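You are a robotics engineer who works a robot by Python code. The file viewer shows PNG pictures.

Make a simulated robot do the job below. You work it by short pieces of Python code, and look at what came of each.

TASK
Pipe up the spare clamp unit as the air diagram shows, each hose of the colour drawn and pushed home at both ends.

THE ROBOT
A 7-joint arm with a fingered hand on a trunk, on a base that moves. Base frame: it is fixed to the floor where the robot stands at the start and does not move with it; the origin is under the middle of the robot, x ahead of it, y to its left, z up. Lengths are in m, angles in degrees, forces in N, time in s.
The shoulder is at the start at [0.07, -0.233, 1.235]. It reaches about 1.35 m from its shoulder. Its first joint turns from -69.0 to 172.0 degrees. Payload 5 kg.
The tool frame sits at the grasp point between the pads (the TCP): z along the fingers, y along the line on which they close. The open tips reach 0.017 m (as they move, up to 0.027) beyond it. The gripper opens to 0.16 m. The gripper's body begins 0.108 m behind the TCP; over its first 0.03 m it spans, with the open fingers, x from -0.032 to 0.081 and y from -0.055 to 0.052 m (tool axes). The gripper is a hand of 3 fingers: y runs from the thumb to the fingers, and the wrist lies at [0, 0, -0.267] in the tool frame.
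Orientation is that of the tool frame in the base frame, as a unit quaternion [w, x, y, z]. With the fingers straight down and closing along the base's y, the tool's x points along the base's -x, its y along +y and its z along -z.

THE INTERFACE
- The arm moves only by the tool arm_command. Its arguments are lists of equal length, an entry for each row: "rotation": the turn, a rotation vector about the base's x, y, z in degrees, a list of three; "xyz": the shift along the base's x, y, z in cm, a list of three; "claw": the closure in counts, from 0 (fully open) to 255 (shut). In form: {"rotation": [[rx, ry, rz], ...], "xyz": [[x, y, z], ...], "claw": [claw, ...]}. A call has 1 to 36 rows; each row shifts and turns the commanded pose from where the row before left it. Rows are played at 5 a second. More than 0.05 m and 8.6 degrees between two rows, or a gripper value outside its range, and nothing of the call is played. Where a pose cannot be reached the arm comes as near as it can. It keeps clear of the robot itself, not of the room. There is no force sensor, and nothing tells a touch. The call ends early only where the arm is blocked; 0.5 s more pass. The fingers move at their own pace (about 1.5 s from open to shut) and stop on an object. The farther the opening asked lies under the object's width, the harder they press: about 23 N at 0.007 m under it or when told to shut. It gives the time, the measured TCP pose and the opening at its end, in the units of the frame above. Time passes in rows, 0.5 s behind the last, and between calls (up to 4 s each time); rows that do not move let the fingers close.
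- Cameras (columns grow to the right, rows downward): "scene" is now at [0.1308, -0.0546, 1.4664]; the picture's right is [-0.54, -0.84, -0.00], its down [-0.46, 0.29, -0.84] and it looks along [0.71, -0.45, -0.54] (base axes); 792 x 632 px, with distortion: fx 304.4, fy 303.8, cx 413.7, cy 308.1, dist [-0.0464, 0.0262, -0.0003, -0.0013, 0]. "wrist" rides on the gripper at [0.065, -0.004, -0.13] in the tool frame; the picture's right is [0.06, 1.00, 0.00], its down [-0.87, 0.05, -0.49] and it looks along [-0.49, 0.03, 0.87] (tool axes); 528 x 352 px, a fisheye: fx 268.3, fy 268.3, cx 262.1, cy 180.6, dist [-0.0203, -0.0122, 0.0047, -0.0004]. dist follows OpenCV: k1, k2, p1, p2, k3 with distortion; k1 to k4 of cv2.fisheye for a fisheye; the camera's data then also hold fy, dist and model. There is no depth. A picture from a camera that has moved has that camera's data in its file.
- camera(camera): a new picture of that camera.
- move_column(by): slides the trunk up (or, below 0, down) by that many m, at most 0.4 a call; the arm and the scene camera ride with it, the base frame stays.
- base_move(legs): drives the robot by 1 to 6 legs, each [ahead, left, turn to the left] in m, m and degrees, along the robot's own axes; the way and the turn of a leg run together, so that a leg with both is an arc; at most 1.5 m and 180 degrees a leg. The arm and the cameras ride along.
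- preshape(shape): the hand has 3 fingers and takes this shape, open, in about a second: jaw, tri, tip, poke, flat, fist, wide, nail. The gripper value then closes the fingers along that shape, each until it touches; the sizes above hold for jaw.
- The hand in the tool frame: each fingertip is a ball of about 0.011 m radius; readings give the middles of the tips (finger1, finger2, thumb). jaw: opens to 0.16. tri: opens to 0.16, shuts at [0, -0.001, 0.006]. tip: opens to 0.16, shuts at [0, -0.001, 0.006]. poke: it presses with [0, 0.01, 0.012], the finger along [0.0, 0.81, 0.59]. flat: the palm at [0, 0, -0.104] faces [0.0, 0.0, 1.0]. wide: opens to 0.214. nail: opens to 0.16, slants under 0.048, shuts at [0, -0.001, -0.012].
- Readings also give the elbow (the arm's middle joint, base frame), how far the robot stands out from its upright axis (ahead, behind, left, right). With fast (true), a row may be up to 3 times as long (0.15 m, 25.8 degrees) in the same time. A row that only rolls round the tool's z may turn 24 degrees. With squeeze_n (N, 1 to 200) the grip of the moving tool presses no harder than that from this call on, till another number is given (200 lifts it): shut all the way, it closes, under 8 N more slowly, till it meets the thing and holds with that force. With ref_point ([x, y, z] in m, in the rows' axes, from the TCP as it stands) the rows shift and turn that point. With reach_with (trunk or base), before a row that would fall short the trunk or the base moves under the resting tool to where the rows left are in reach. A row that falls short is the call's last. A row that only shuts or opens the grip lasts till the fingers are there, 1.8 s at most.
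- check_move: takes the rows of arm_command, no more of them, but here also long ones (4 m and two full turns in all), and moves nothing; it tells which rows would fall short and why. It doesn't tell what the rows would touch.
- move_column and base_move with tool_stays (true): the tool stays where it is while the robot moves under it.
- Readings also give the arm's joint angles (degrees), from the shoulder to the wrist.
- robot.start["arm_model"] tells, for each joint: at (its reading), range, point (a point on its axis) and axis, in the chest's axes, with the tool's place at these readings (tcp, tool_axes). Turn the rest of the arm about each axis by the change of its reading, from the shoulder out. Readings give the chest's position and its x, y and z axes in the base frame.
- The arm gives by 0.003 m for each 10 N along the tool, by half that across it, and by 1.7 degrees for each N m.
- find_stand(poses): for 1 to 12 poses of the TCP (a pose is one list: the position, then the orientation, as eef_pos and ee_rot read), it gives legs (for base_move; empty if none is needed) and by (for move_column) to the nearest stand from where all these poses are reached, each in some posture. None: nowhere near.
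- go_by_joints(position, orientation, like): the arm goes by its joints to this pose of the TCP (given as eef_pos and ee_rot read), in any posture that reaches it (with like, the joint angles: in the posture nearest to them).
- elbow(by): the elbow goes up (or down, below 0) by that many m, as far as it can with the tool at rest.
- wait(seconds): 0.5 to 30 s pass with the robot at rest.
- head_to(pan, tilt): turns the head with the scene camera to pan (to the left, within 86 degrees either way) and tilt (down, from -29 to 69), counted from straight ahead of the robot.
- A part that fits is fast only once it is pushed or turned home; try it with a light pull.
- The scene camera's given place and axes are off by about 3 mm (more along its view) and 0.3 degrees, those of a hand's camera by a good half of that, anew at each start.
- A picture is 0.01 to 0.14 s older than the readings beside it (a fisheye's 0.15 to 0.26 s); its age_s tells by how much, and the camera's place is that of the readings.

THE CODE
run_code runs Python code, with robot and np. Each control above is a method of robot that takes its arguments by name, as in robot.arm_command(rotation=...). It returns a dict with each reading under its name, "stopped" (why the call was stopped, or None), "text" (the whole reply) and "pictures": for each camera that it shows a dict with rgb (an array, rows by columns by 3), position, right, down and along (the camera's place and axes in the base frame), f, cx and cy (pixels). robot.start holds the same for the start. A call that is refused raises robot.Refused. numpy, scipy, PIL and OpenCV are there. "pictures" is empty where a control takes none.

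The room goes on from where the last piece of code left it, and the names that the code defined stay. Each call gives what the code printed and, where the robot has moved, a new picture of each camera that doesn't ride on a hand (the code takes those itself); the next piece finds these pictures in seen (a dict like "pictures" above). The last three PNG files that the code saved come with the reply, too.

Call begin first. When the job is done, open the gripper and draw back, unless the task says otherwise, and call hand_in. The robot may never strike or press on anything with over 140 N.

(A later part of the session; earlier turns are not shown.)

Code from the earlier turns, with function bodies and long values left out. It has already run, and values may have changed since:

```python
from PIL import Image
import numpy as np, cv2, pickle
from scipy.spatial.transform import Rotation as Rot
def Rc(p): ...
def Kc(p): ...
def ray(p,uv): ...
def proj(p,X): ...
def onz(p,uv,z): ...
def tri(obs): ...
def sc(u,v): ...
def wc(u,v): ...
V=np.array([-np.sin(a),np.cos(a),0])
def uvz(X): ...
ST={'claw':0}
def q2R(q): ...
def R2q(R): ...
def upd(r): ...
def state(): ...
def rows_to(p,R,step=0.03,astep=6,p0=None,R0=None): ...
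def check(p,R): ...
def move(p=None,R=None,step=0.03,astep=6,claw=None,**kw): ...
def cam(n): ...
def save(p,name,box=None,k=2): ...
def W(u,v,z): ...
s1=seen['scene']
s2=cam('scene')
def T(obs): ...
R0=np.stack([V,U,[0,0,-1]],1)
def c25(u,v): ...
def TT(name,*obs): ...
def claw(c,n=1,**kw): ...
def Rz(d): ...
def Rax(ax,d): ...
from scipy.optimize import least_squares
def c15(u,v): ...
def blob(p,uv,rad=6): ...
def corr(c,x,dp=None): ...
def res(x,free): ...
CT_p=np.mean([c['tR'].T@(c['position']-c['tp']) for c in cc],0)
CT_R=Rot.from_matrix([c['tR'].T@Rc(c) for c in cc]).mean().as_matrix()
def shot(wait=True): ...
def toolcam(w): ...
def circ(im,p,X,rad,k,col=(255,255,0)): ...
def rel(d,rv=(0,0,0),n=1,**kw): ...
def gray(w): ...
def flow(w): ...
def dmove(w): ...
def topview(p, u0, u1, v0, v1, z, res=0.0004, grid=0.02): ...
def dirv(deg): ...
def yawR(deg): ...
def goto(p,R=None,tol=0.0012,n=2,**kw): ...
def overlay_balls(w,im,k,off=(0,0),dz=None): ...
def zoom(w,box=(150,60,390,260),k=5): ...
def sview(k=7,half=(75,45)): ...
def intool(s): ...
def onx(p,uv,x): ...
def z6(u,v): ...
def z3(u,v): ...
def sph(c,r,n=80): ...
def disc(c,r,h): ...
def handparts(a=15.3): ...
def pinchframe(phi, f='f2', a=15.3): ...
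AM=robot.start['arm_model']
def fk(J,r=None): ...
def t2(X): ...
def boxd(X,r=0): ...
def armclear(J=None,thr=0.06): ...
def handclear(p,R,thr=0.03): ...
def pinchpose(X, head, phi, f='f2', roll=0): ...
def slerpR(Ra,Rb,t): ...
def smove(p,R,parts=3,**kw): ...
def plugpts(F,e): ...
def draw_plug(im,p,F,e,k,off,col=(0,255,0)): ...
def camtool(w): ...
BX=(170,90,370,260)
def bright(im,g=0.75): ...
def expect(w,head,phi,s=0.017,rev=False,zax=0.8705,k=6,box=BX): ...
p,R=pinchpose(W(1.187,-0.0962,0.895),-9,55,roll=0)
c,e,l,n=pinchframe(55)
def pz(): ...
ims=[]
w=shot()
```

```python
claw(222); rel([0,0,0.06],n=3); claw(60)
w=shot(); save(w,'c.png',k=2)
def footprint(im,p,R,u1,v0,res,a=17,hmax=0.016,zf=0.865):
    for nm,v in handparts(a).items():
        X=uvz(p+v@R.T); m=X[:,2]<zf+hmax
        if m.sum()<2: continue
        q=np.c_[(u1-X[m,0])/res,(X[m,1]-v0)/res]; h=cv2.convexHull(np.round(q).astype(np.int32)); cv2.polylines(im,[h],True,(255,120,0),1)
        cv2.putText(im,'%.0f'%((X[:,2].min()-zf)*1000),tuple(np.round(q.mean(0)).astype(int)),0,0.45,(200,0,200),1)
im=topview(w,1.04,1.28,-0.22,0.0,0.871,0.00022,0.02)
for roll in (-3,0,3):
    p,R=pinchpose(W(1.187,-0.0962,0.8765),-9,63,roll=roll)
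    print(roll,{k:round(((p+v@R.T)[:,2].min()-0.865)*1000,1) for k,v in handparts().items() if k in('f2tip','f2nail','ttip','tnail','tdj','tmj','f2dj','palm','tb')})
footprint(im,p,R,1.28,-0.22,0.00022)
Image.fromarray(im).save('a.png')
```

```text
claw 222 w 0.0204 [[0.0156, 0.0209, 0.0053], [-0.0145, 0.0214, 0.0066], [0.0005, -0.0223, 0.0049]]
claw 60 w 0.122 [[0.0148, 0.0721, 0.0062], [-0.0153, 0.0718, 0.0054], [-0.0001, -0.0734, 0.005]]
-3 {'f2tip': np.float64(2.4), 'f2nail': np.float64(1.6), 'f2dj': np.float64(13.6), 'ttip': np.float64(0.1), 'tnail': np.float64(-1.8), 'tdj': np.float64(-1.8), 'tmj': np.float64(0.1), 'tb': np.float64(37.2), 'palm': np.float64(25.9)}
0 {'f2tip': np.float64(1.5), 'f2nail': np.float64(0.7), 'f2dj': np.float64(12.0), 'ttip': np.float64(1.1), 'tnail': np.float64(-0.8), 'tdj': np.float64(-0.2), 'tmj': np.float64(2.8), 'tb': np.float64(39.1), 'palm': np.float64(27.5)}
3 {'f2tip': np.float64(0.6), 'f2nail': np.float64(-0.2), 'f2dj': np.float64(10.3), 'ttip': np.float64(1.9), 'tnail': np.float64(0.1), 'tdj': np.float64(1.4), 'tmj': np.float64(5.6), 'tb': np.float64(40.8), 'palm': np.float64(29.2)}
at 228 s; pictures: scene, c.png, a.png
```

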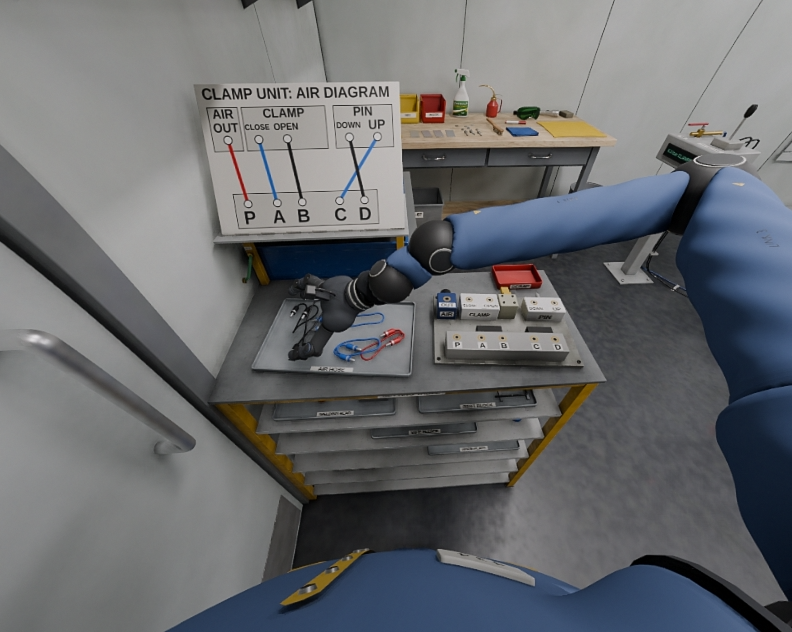

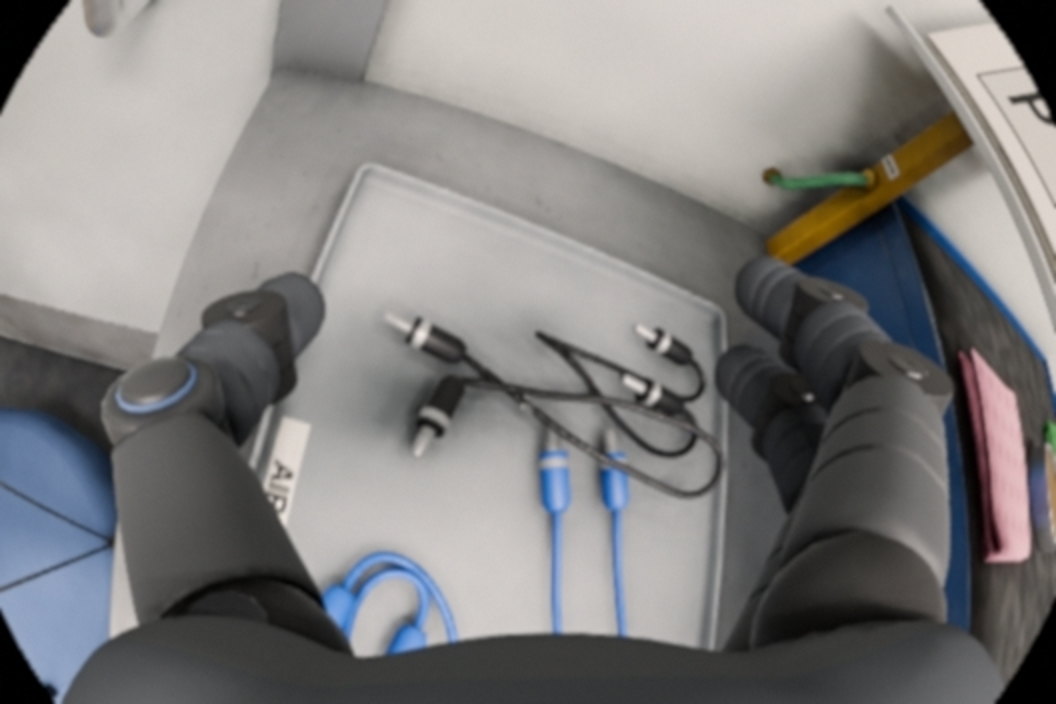

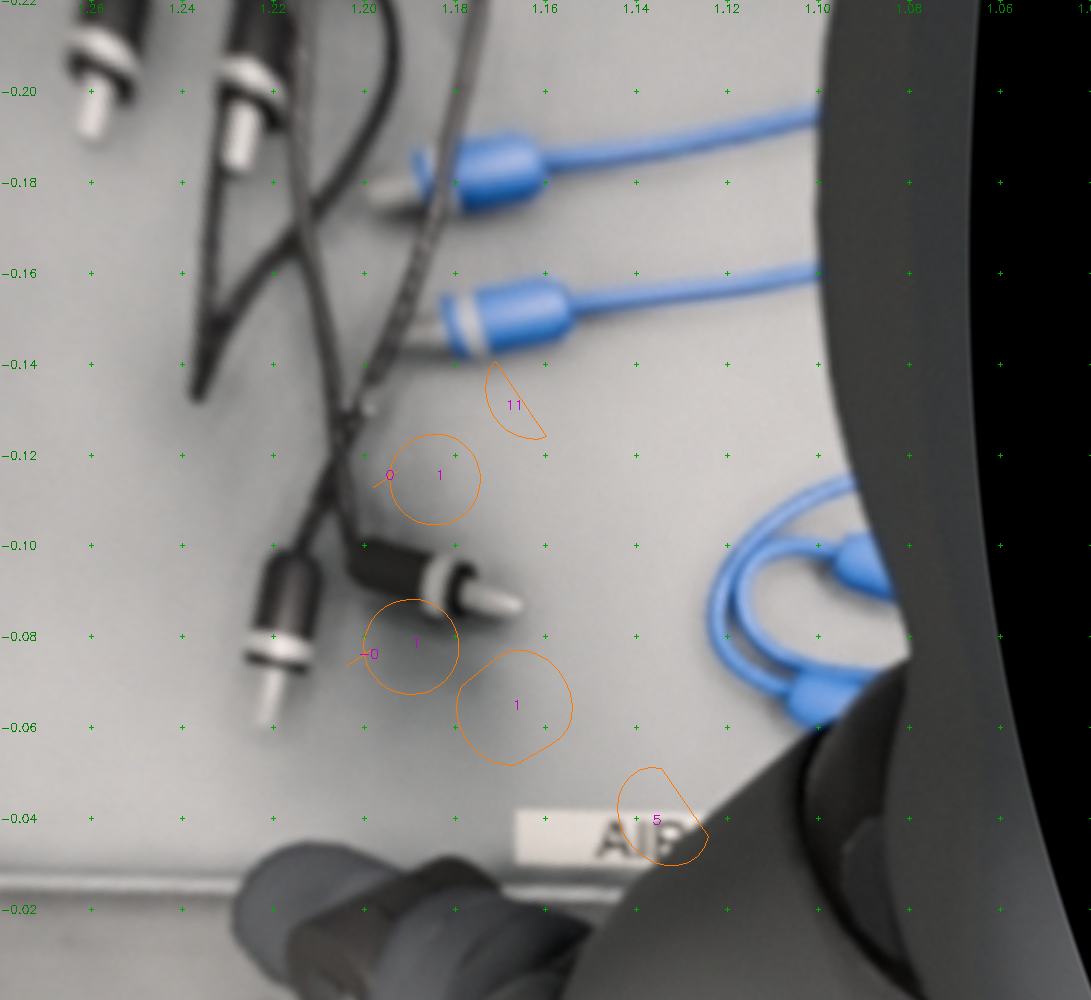

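```python
claw(226)
c,e,l,n=pinchframe(63)
p,R=pinchpose(W(1.188,-0.0937,0.91),-9,63,roll=3); smove(p,R,parts=1)
p,R=pinchpose(W(1.188,-0.0937,0.889),-9,63,roll=3); goto(p,R,step=0.01,n=1); print(armclear(),handclear(p,R))
w=shot(); Image.fromarray(expect(w,-9,63,0.011,True,zax=0.871)).save('a.png')
```

```text
claw 226 w 0.0189 [[0.0151, 0.0191, 0.006], [-0.0151, 0.0189, 0.006], [-0.0002, -0.022, 0.0048]]
at [ 1.0706 -0.5204  0.9204] err mm [-0.2 -0.5  1.5] deg 0.3 w 0.0185 J [81.6, 30.1, -102.0, 125.8, -14.8, -20.6, 148.9]
at [ 1.0723 -0.5206  0.8956] err mm [ 1.5 -0.7 -2.3] deg 0.2 w 0.0185 J [79.5, 30.0, -103.0, 124.7, -13.1, -20.6, 146.1]
at [ 1.0701 -0.5197  0.8979] err mm [-0.7  0.2  0. ] deg 0.3 w 0.0185 J [79.7, 30.3, -102.9, 124.9, -13.3, -20.6, 146.3]
{} {'table': (0.015, 'f2nail')}
pinch over [ 1.1878 -0.094   0.8884]
at 233 s; pictures: scene, a.png
```

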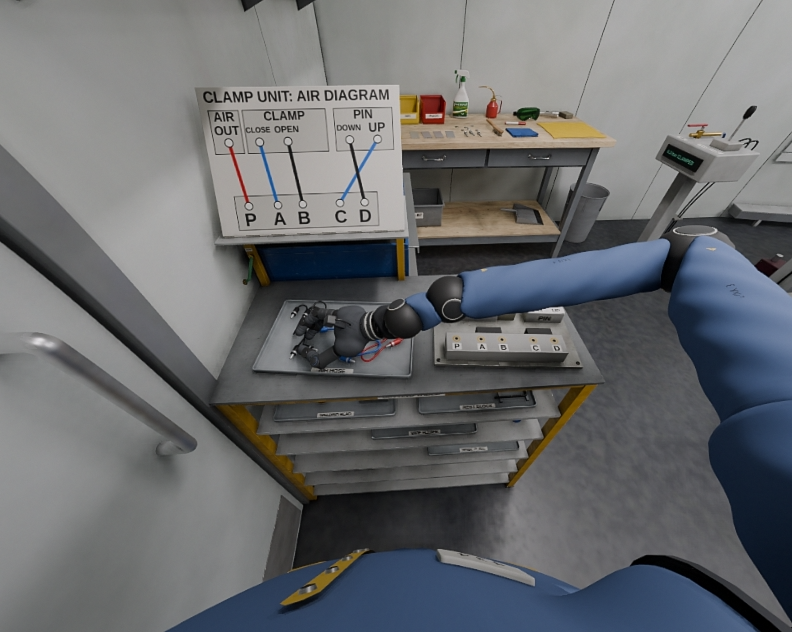

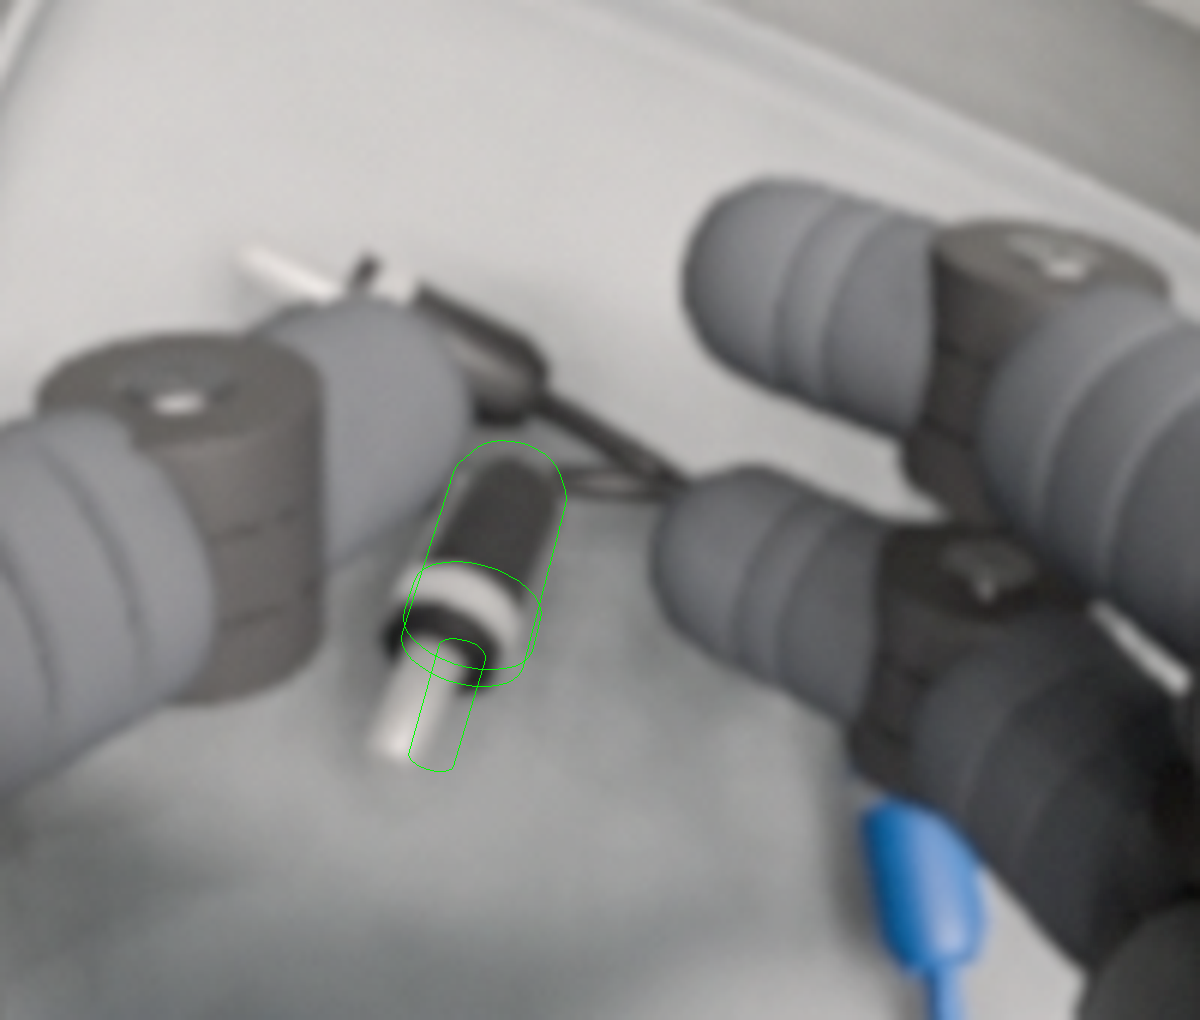

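```python
rel(V*0.001+[0,0,-0.008],n=2)
for i in range(3):
    rel([0,0,-0.002]); w=shot(False); tp,tR=camtool(w); print(pz(),uvz(tp+tR@c),w['tips'][1:].ravel())
ims=[bright(zoom(w,BX,3))]
claw(244,n=2,squeeze_n=5); w=shot(False); ims.append(bright(zoom(w,BX,3))); tp,tR=camtool(w); print(pz(),uvz(tp+tR@c))
print('dist',np.linalg.norm(w['tips'][1]-w['tips'][2]))
Image.fromarray(np.hstack(ims)).save('a.png')
```

```text
[ 1.1871 -0.093   0.8796] [ 1.1878 -0.0935  0.8803] [-0.0152  0.0194  0.0058 -0.0002 -0.0213  0.0055]
[ 1.1891 -0.0929  0.8787] [ 1.1894 -0.0923  0.8778] [-0.0152  0.0194  0.0058 -0.0002 -0.0213  0.0055]
[ 1.1871 -0.0919  0.8762] [ 1.1884 -0.0913  0.8775] [-0.0152  0.0194  0.0058 -0.0007 -0.02    0.0035]
claw 244 w 0.0068 [[0.0155, 0.0118, 0.0045], [-0.0148, 0.0153, 0.0055], [-0.0001, -0.0125, 0.0039]]
[ 1.1881 -0.0933  0.8764] [ 1.1893 -0.0933  0.8764]
dist 0.03148793419708571
at 237 s; pictures: scene, a.png
```

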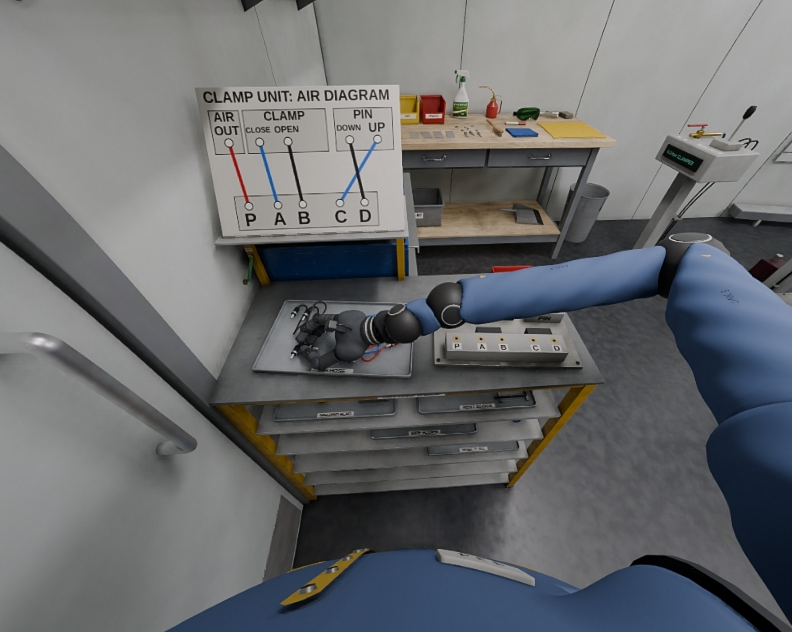

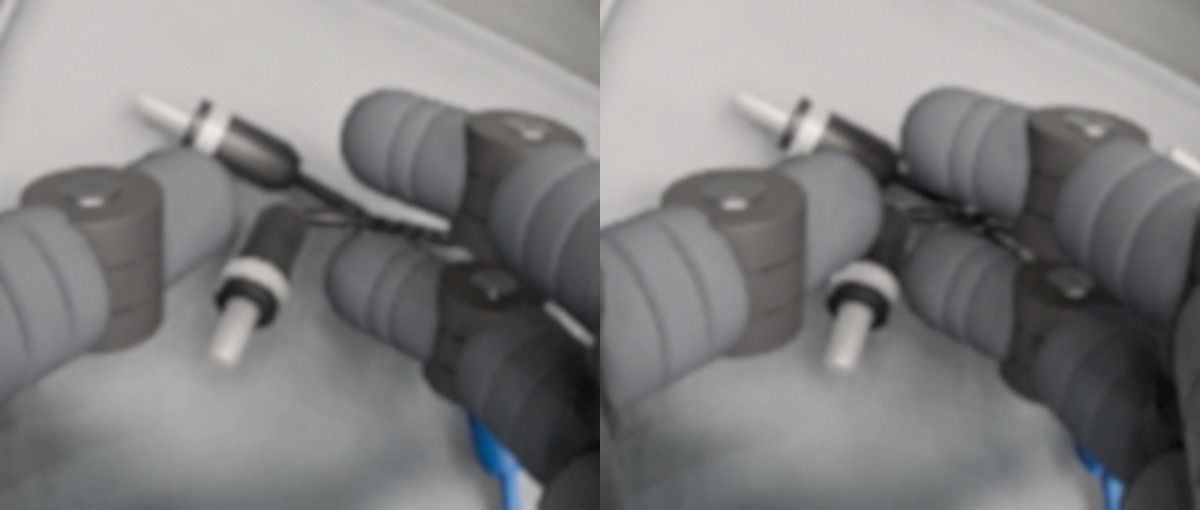

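```python
ims=[]
rel([0,0,0.012],n=2); w=shot(False); ims.append(bright(zoom(w,BX,3))); print(pz(),ST['w'],w['tips'].ravel())
upd(robot.wait(seconds=3)); w=shot(False); ims.append(bright(zoom(w,BX,3))); print(pz(),ST['w'],w['tips'].ravel())
Image.fromarray(np.hstack(ims)).save('a.png')
```

```text
[ 1.1865 -0.0934  0.888 ] 0.0063 [ 0.0142  0.0127  0.0062 -0.015   0.0143  0.006   0.0004 -0.0158  0.005 ]
[ 1.1865 -0.0936  0.8877] 0.0067 [ 0.0147  0.0136  0.0061 -0.015   0.0143  0.006   0.0004 -0.0158  0.005 ]
at 241 s; pictures: scene, a.png
```

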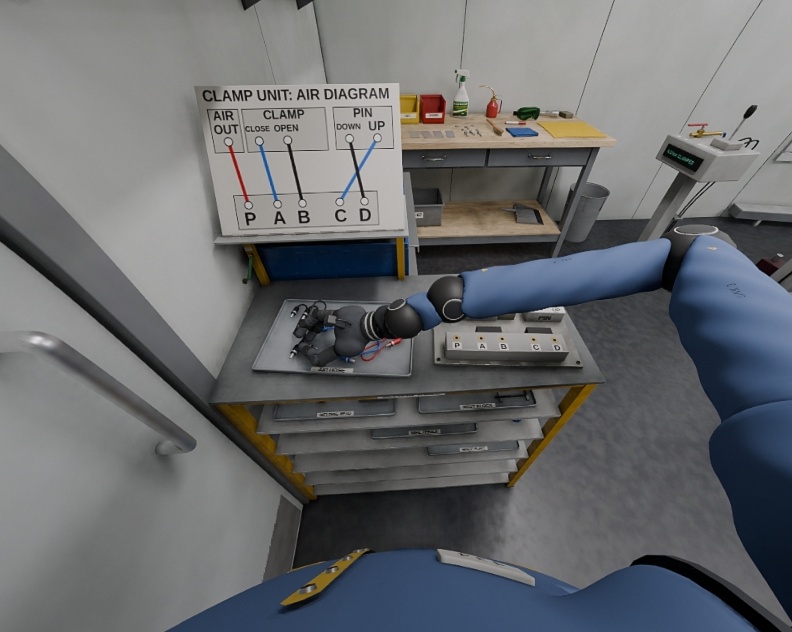

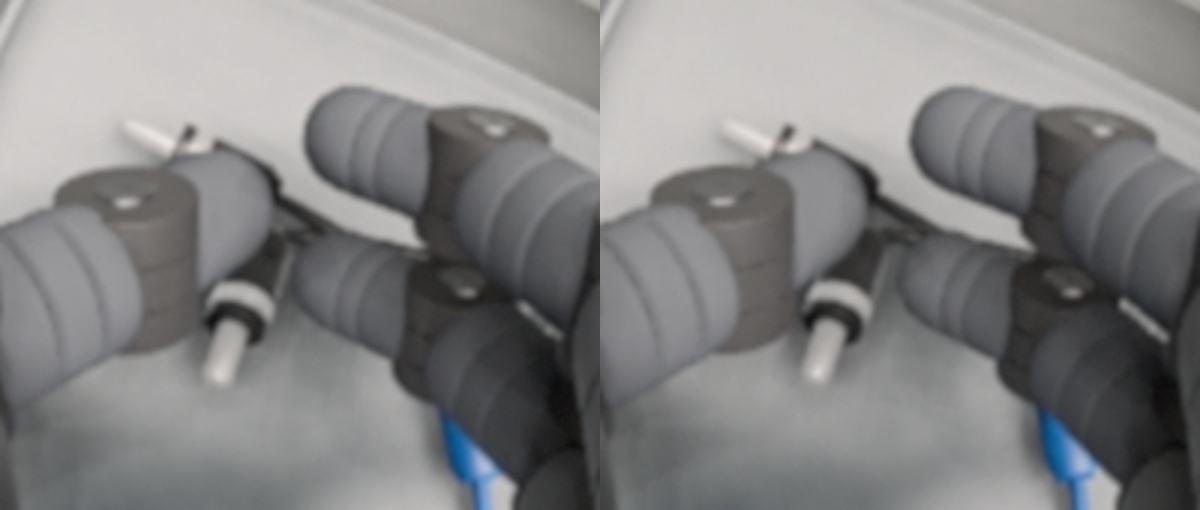

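```python
claw(226)
w=shot(); Image.fromarray(expect(w,-9,63,0.011,True,zax=0.871)).save('b.png')
rel([0,0,-0.0115],n=3); w=shot(False); print(pz(),w['tips'].ravel())
ims=[bright(zoom(w,BX,3))]
claw(255,n=2,squeeze_n=4); w=shot(False); ims.append(bright(zoom(w,BX,3))); print(pz(),'dist',np.linalg.norm(w['tips'][1]-w['tips'][2]))
rel([0,0,0.012],n=2); w=shot(False); ims.append(bright(zoom(w,BX,3))); print(pz(),ST['w'],w['tips'].ravel())
upd(robot.wait(seconds=3)); w=shot(False); ims.append(bright(zoom(w,BX,3))); print(pz(),ST['w'],w['tips'].ravel())
def grid(ims,n=2):
    ims=list(ims)
    while len(ims)%n: ims.append(ims[0]*0)
    return Image.fromarray(np.vstack([np.hstack(ims[i:i+n]) for i in range(0,len(ims),n)]))
grid(ims).save('a.png')
```

```text
claw 226 w 0.0174 [[0.0147, 0.0187, 0.006], [-0.0153, 0.0187, 0.0064], [-0.0003, -0.0212, 0.0044]]
pinch over [ 1.1891 -0.0934  0.888 ]
[ 1.1874 -0.092   0.8782] [ 0.0147  0.0187  0.006  -0.0153  0.0187  0.0064 -0.0003 -0.0212  0.0044]
claw 255 w 0.0006 [[0.0153, 0.0099, 0.0056], [-0.014, 0.0132, 0.0067], [0.0, -0.0118, 0.0057]]
[ 1.1871 -0.0931  0.8771] dist 0.028670542373662903
[ 1.1862 -0.092   0.8901] 0.0012 [ 0.0153  0.0099  0.0056 -0.014   0.0132  0.0067  0.     -0.0118  0.0057]
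[ 1.1862 -0.0921  0.8897] 0.0012 [ 0.0153  0.0099  0.0056 -0.014   0.0132  0.0067  0.     -0.0118  0.0057]
at 249 s; pictures: scene, b.png, a.png
```

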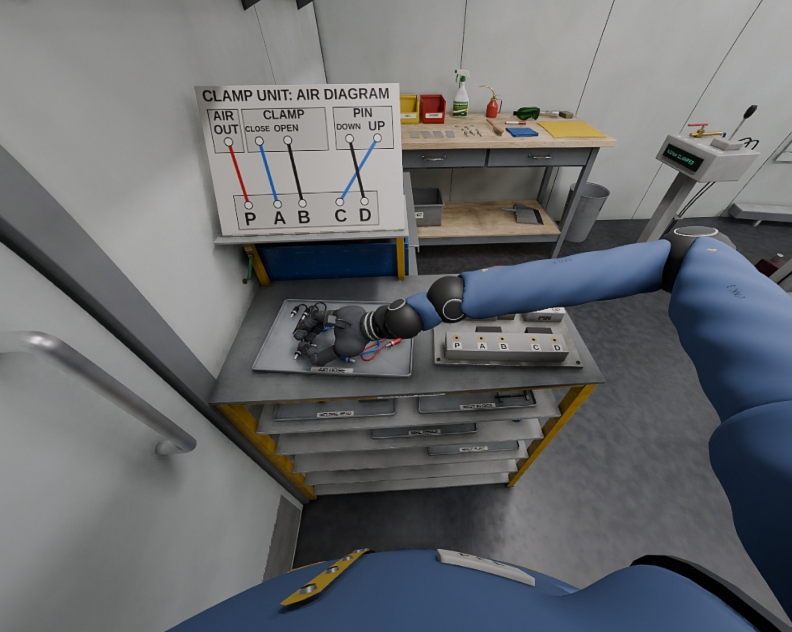

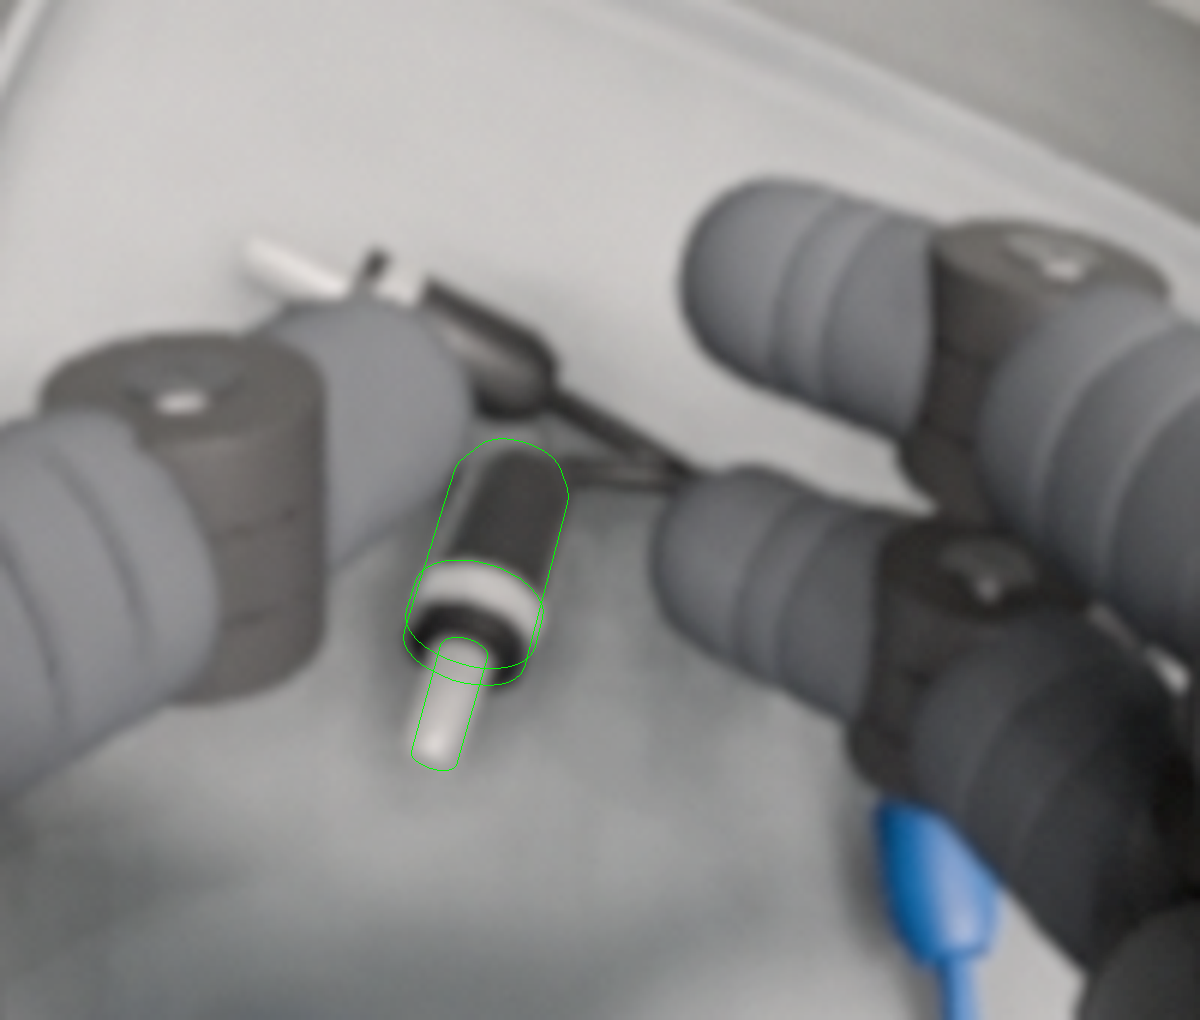

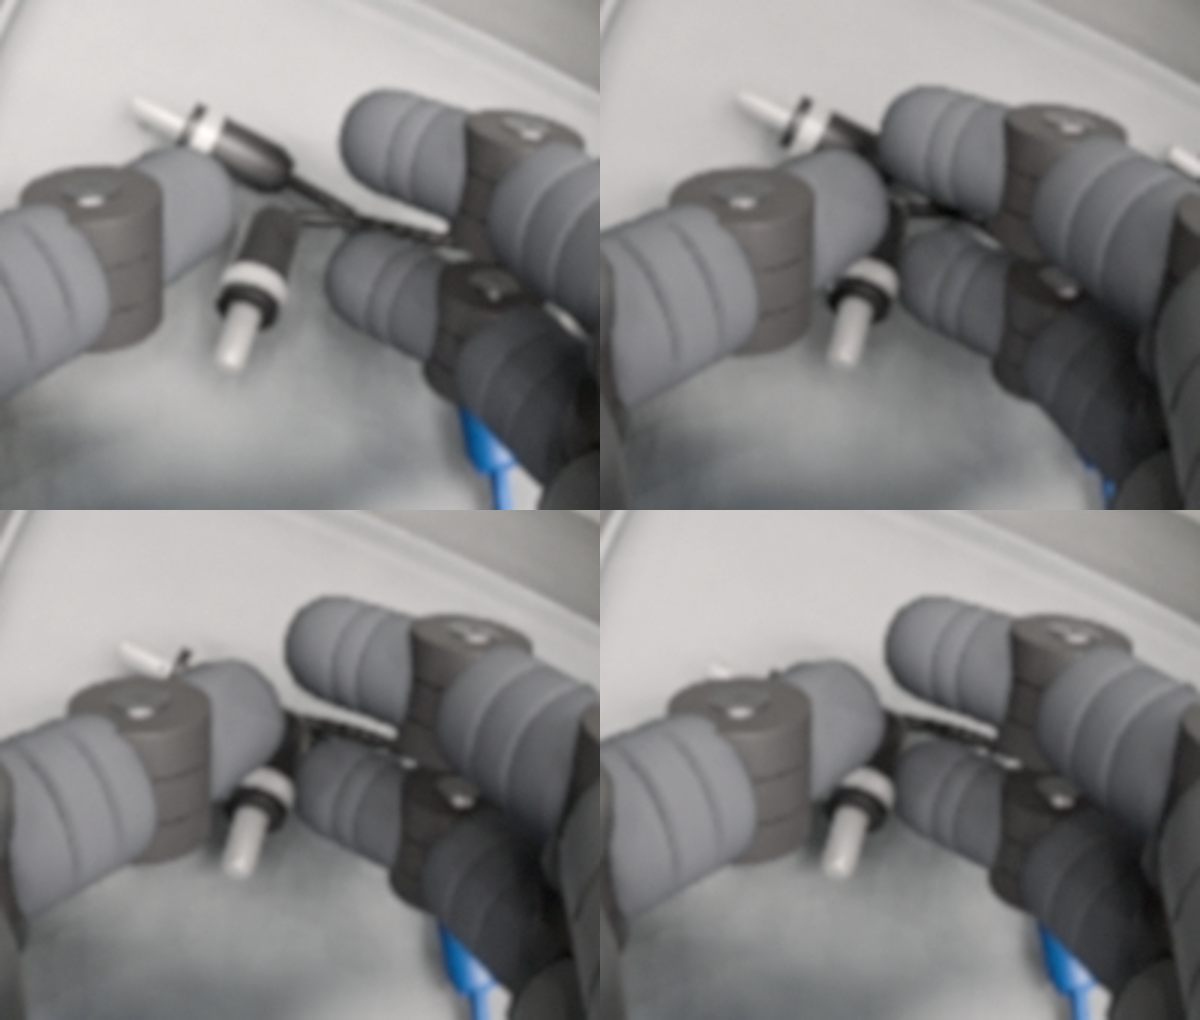

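```python
Rl=ST['R'].copy()
smove(W(1.19,-0.11,1.0),Rl,parts=1,step=0.015)
s=cam('scene'); ims=[zoom(s,(200,130,440,400),3)]
smove(W(1.19,-0.11,1.12),Rl,parts=1,step=0.015)
s=cam('scene'); ims.append(zoom(s,(200,130,440,400),3))
grid(ims).save('a.png'); w=shot(); save(w,'b.png',k=2); print(w['tips'])
```

```text
at [ 1.0683 -0.5396  0.9985] err mm [ 1.4 -1.1 -1.5] deg 0.1 w 0.0012 J [89.1, 30.0, -97.9, 126.3, -20.4, -17.1, 158.8]
at [ 1.0666 -0.5394  1.1202] err mm [-0.3 -0.9  0.2] deg 0.3 w 0.0012 J [98.8, 30.4, -92.3, 127.5, -26.9, -12.0, 171.0]
[[ 0.0153  0.0099  0.0056]
 [-0.0153  0.012   0.0071]
 [ 0.     -0.0118  0.0057]]
at 257 s; pictures: scene, a.png, b.png
```

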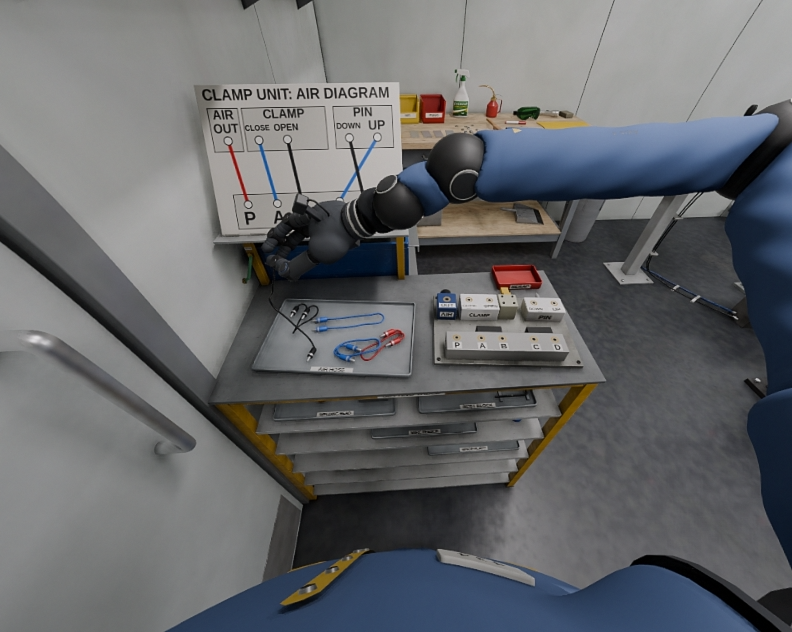

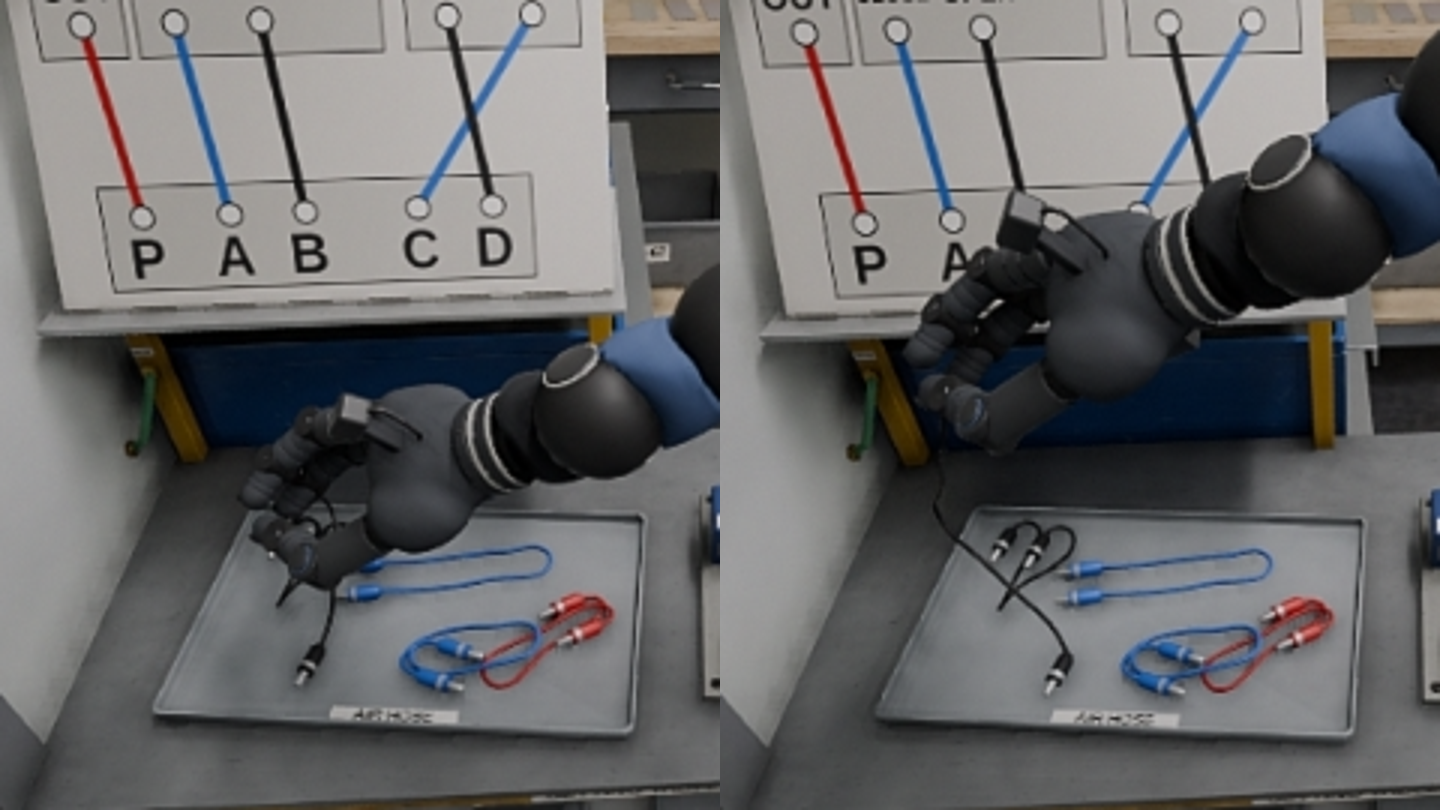

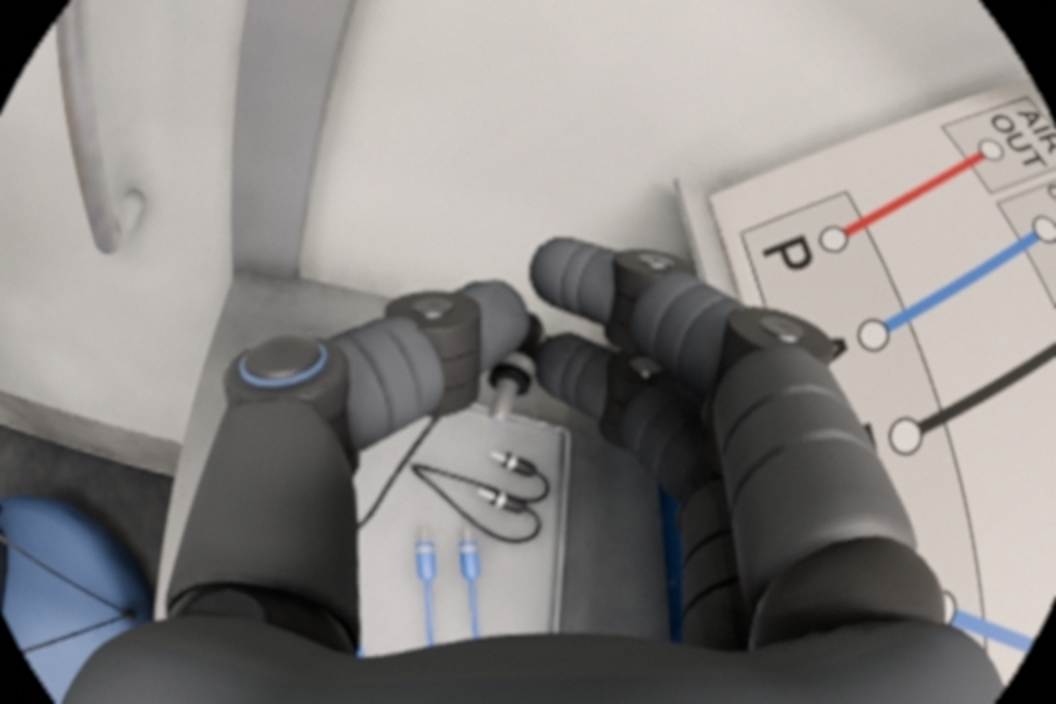

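```python
ims=[]
for z in (1.17,1.23):
    smove(W(1.20,-0.08,z),Rl,parts=1,step=0.012)
    state(); s=cam('scene'); ims.append(bright(zoom(s,(200,130,440,400),3)))
grid(ims).save('a.png'); w=shot(); print(w['tips'])
```

```text
at [ 1.0881 -0.5138  1.17  ] err mm [0.9 0.4 0. ] deg 0.4 w 0.0 J [77.4, 22.4, -58.7, 129.0, -58.6, -15.6, 172.6]
at [ 1.087  -0.5134  1.2091] err mm [ -0.2   0.8 -20.9] deg 0.5 w 0.0 J [66.4, 9.0, -37.2, 127.4, -83.3, -18.3, 173.0]
  arm near {'manifold': 0.049, 'blocks': 0.054}
[[ 0.0154  0.0068  0.0047]
 [-0.0147  0.0069  0.0059]
 [ 0.0001 -0.0075  0.0027]]
at 261 s; pictures: scene, a.png
```

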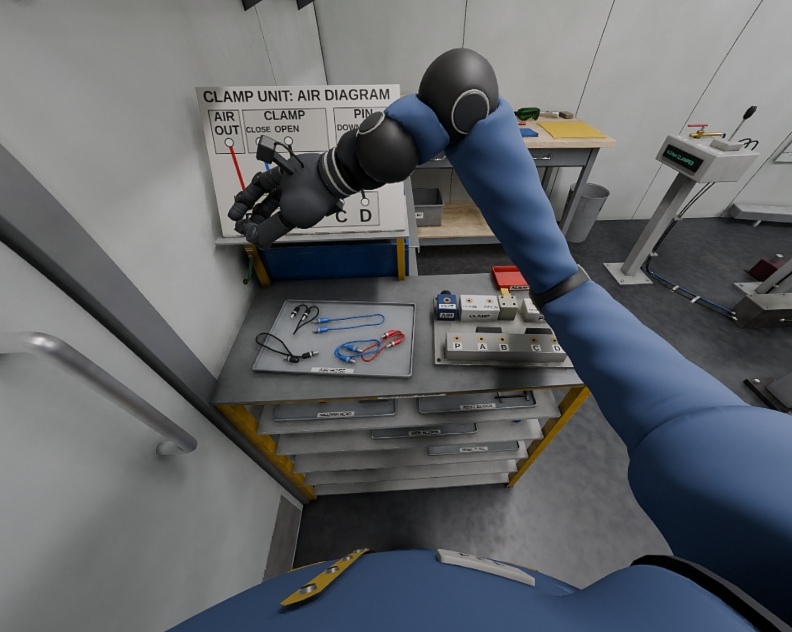

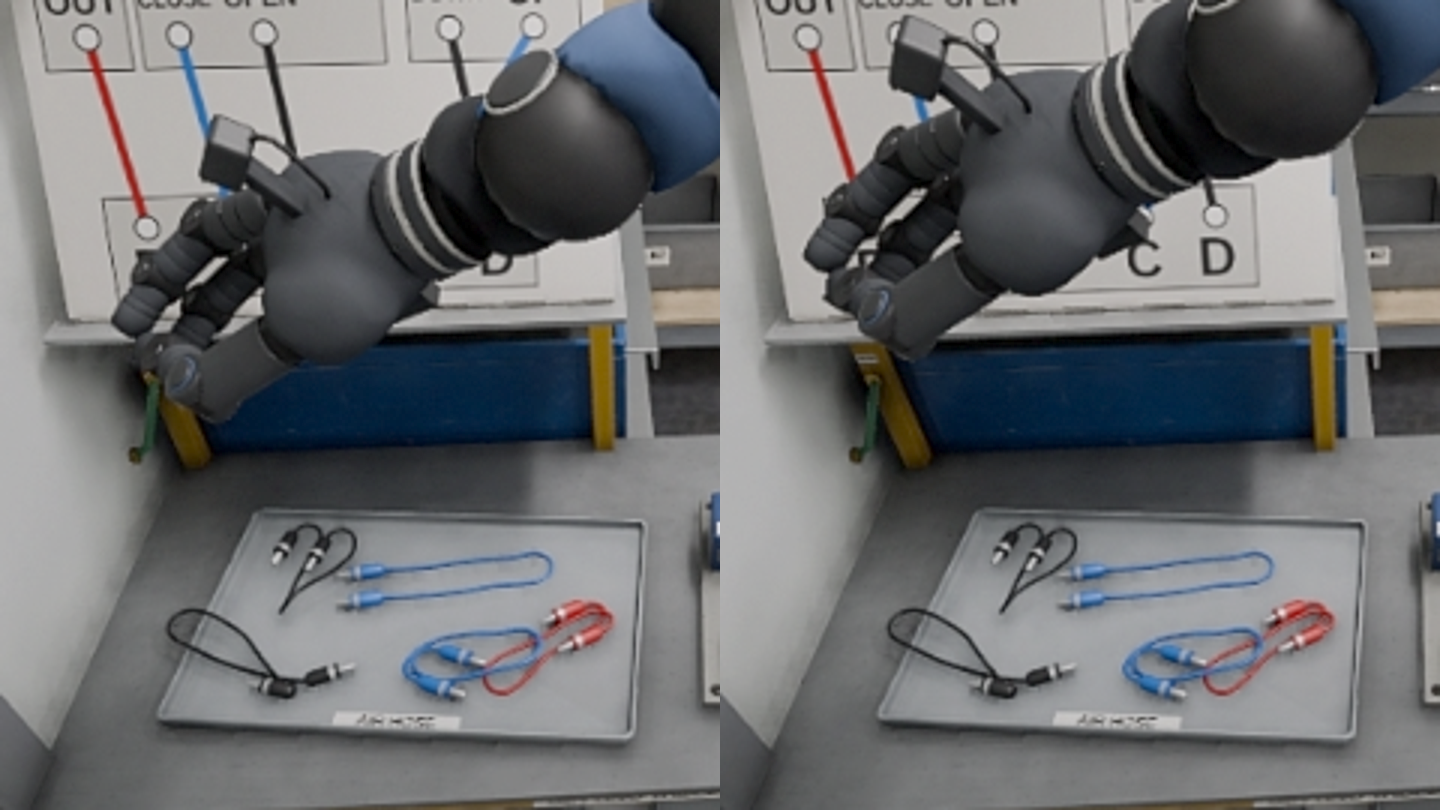

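```python
LO=np.array(AM['range'])[:,0]; HI=np.array(AM['range'])[:,1]
def ik(p,R,J0,r=None,wc=0.0,Jp=None):
    Jp=np.array(J0 if Jp is None else Jp,float)
    def f(J):
        P_,t_,R_=fk(J,r)
        return np.r_[(t_-p)*1000,np.degrees(Rot.from_matrix(R_@R.T).as_rotvec())*3,(J-Jp)*0.003,wc*((J-(LO+HI)/2)/((HI-LO)/2))**4]
    so=least_squares(f,np.clip(J0,LO+1,HI-1),bounds=(LO,HI),max_nfev=60)
    return so.x,np.linalg.norm(so.fun[:6])
def ikfam(p,R,r=None,n=14,seed=0):
    rs=np.random.RandomState(seed); out=[]
    for i in range(n):
        J0=np.array([rs.uniform(60,160),rs.uniform(0,60),rs.uniform(-140,-60),120,rs.uniform(-60,60),rs.uniform(-60,60),rs.uniform(-170,170)])
        J,e=ik(p,R,J0,r)
        if e<1: out.append((fk(J,r)[0][3][2],J))
    return sorted(out,key=lambda x:x[0])
r=move(W(1.12,-0.05,1.10),slerpR(Rl,R0,0.3),claw=0); print(armclear())
r=upd(robot.elbow(by=0.3)); print(r['joint angles'],r['elbow'])
smove(W(1.19,-0.06,0.94),R0,parts=2,astep=8)
w=shot(); Image.fromarray(topview(w,1.0,1.36,-0.28,0.02,0.871,0.0003,0.02)).save('a.png')
for head in (15,-20,-60):
    p,R=pinchpose(W(1.2,-0.1,0.877),head,63)
    print('head',head)
    for z,J in ikfam(p,R,n=10): print('  %.2f'%z,J.round(0))
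```

```text
at [ 1.0236 -0.4577  1.0994] err mm [-0.1 -0.7 -0.6] deg 0.3 w 0.1602 J [80.7, 25.9, -59.8, 128.6, -70.5, 2.4, 153.9]
{}
[119.5, 29.8, -108.0, 129.7, -25.8, 8.3, 160.4] [0.4043, -0.2083, 1.4681]
at [ 1.0518 -0.4733  1.0212] err mm [-2.6  1.7  1.4] deg 0.3 w 0.16 J [123.8, 11.4, -113.7, 119.1, -35.2, 19.3, 140.2]
at [ 1.0893 -0.4917  0.9386] err mm [ 4.1  0.3 -1.4] deg 0.3 w 0.16 J [128.5, -11.0, -119.7, 108.8, -43.5, 24.6, 121.1]
head 15
  1.04 [ 66.  29. -82. 112. -37.   7. 126.]
  1.13 [ 78.  29. -98. 113. -23.   9. 131.]
  1.16 [  82.   28. -103.  113.  -17.   10.  133.]
  1.16 [  82.   28. -103.  113.  -17.   10.  133.]
  1.16 [  82.   28. -104.  113.  -17.   10.  133.]
  1.21 [  89.   26. -112.  113.   -9.   11.  136.]
head -20
  1.07 [ 72.  29. -98. 127. -14. -37. 144.]
  1.11 [  77.   28. -103.  127.  -10.  -37.  146.]
  1.11 [  77.   28. -104.  127.   -9.  -37.  146.]
  1.14 [  81.   27. -108.  127.   -6.  -37.  148.]
  1.14 [  81.   27. -108.  127.   -6.  -37.  148.]
head -60
  0.70 [ 14.  -7. -68. 126.  84. -60.  11.]
  0.83 [  42.    7.  -68.  127.  -74.  -95. -172.]
  0.83 [  42.    7.  -68.  127.  -74.  -95. -172.]
  0.83 [  42.    7.  -68.  127.  -74.  -95. -172.]
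  0.83 [  42.    7.  -68.  127.  -74.  -95. -172.]
  0.83 [  42.    7.  -68.  127.  -74.  -95. -172.]
  1.02 [  68.   13. -102.  128.   -1.  -90.  154.]
  1.11 [  79.    8. -118.  128.   35.  -91.  136.]
  1.11 [  79.    8. -118.  128.   36.  -91.  136.]
  1.12 [  80.    7. -119.  128.   39.  -91.  134.]
at 270 s; pictures: scene, a.png
```

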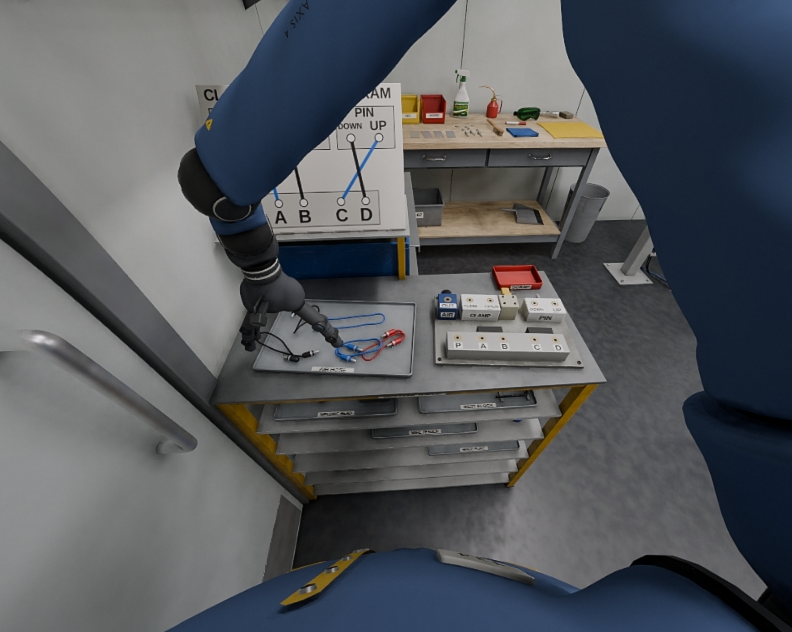

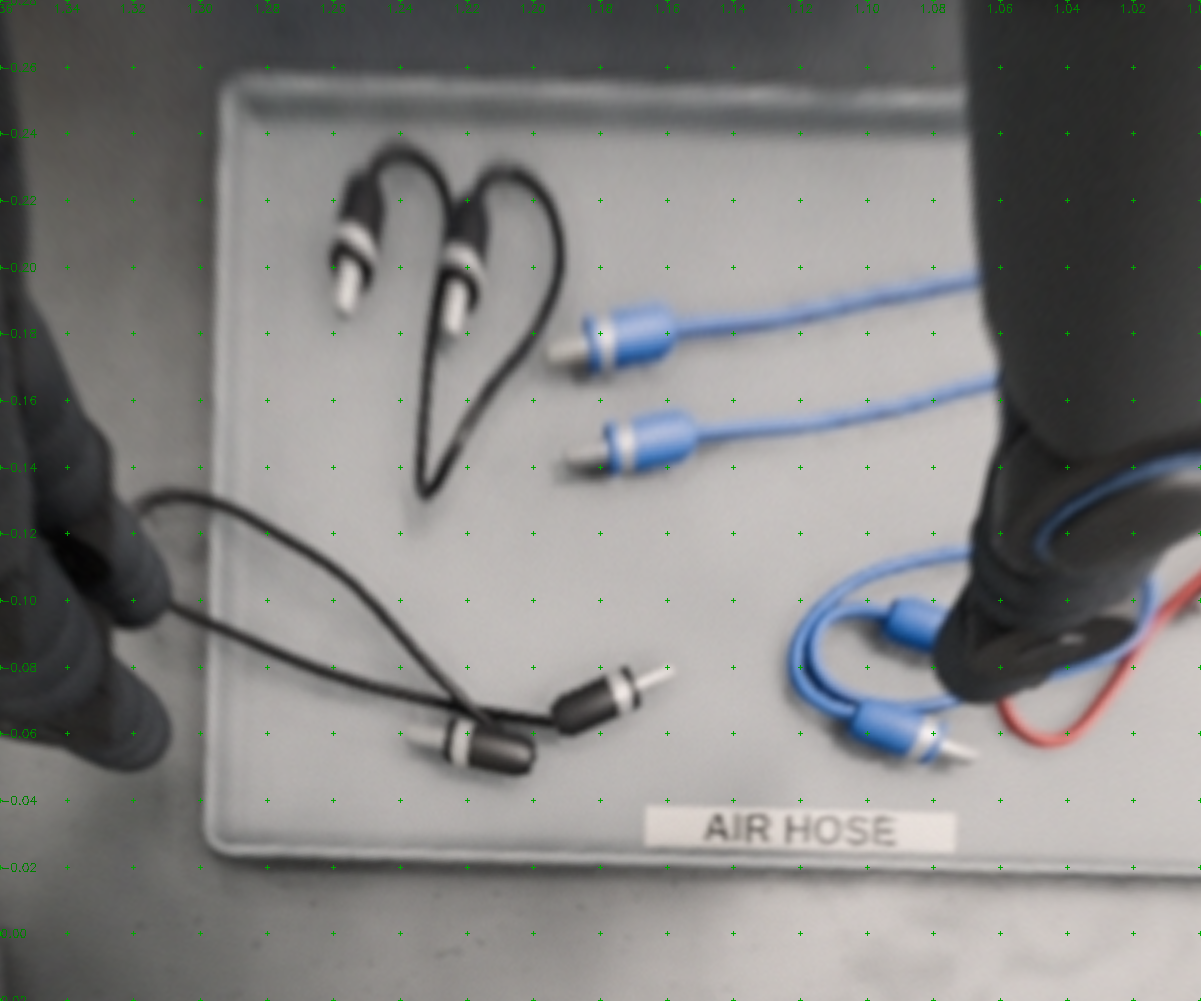

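```python
save(bright(s2['rgb'],0.7),'a.png',(190,380,630,560),3.4)
save(bright(s1['rgb'],0.7),'b.png',(180,270,500,510),4.5)
```

```text
at 270 s; pictures: a.png, b.png
```

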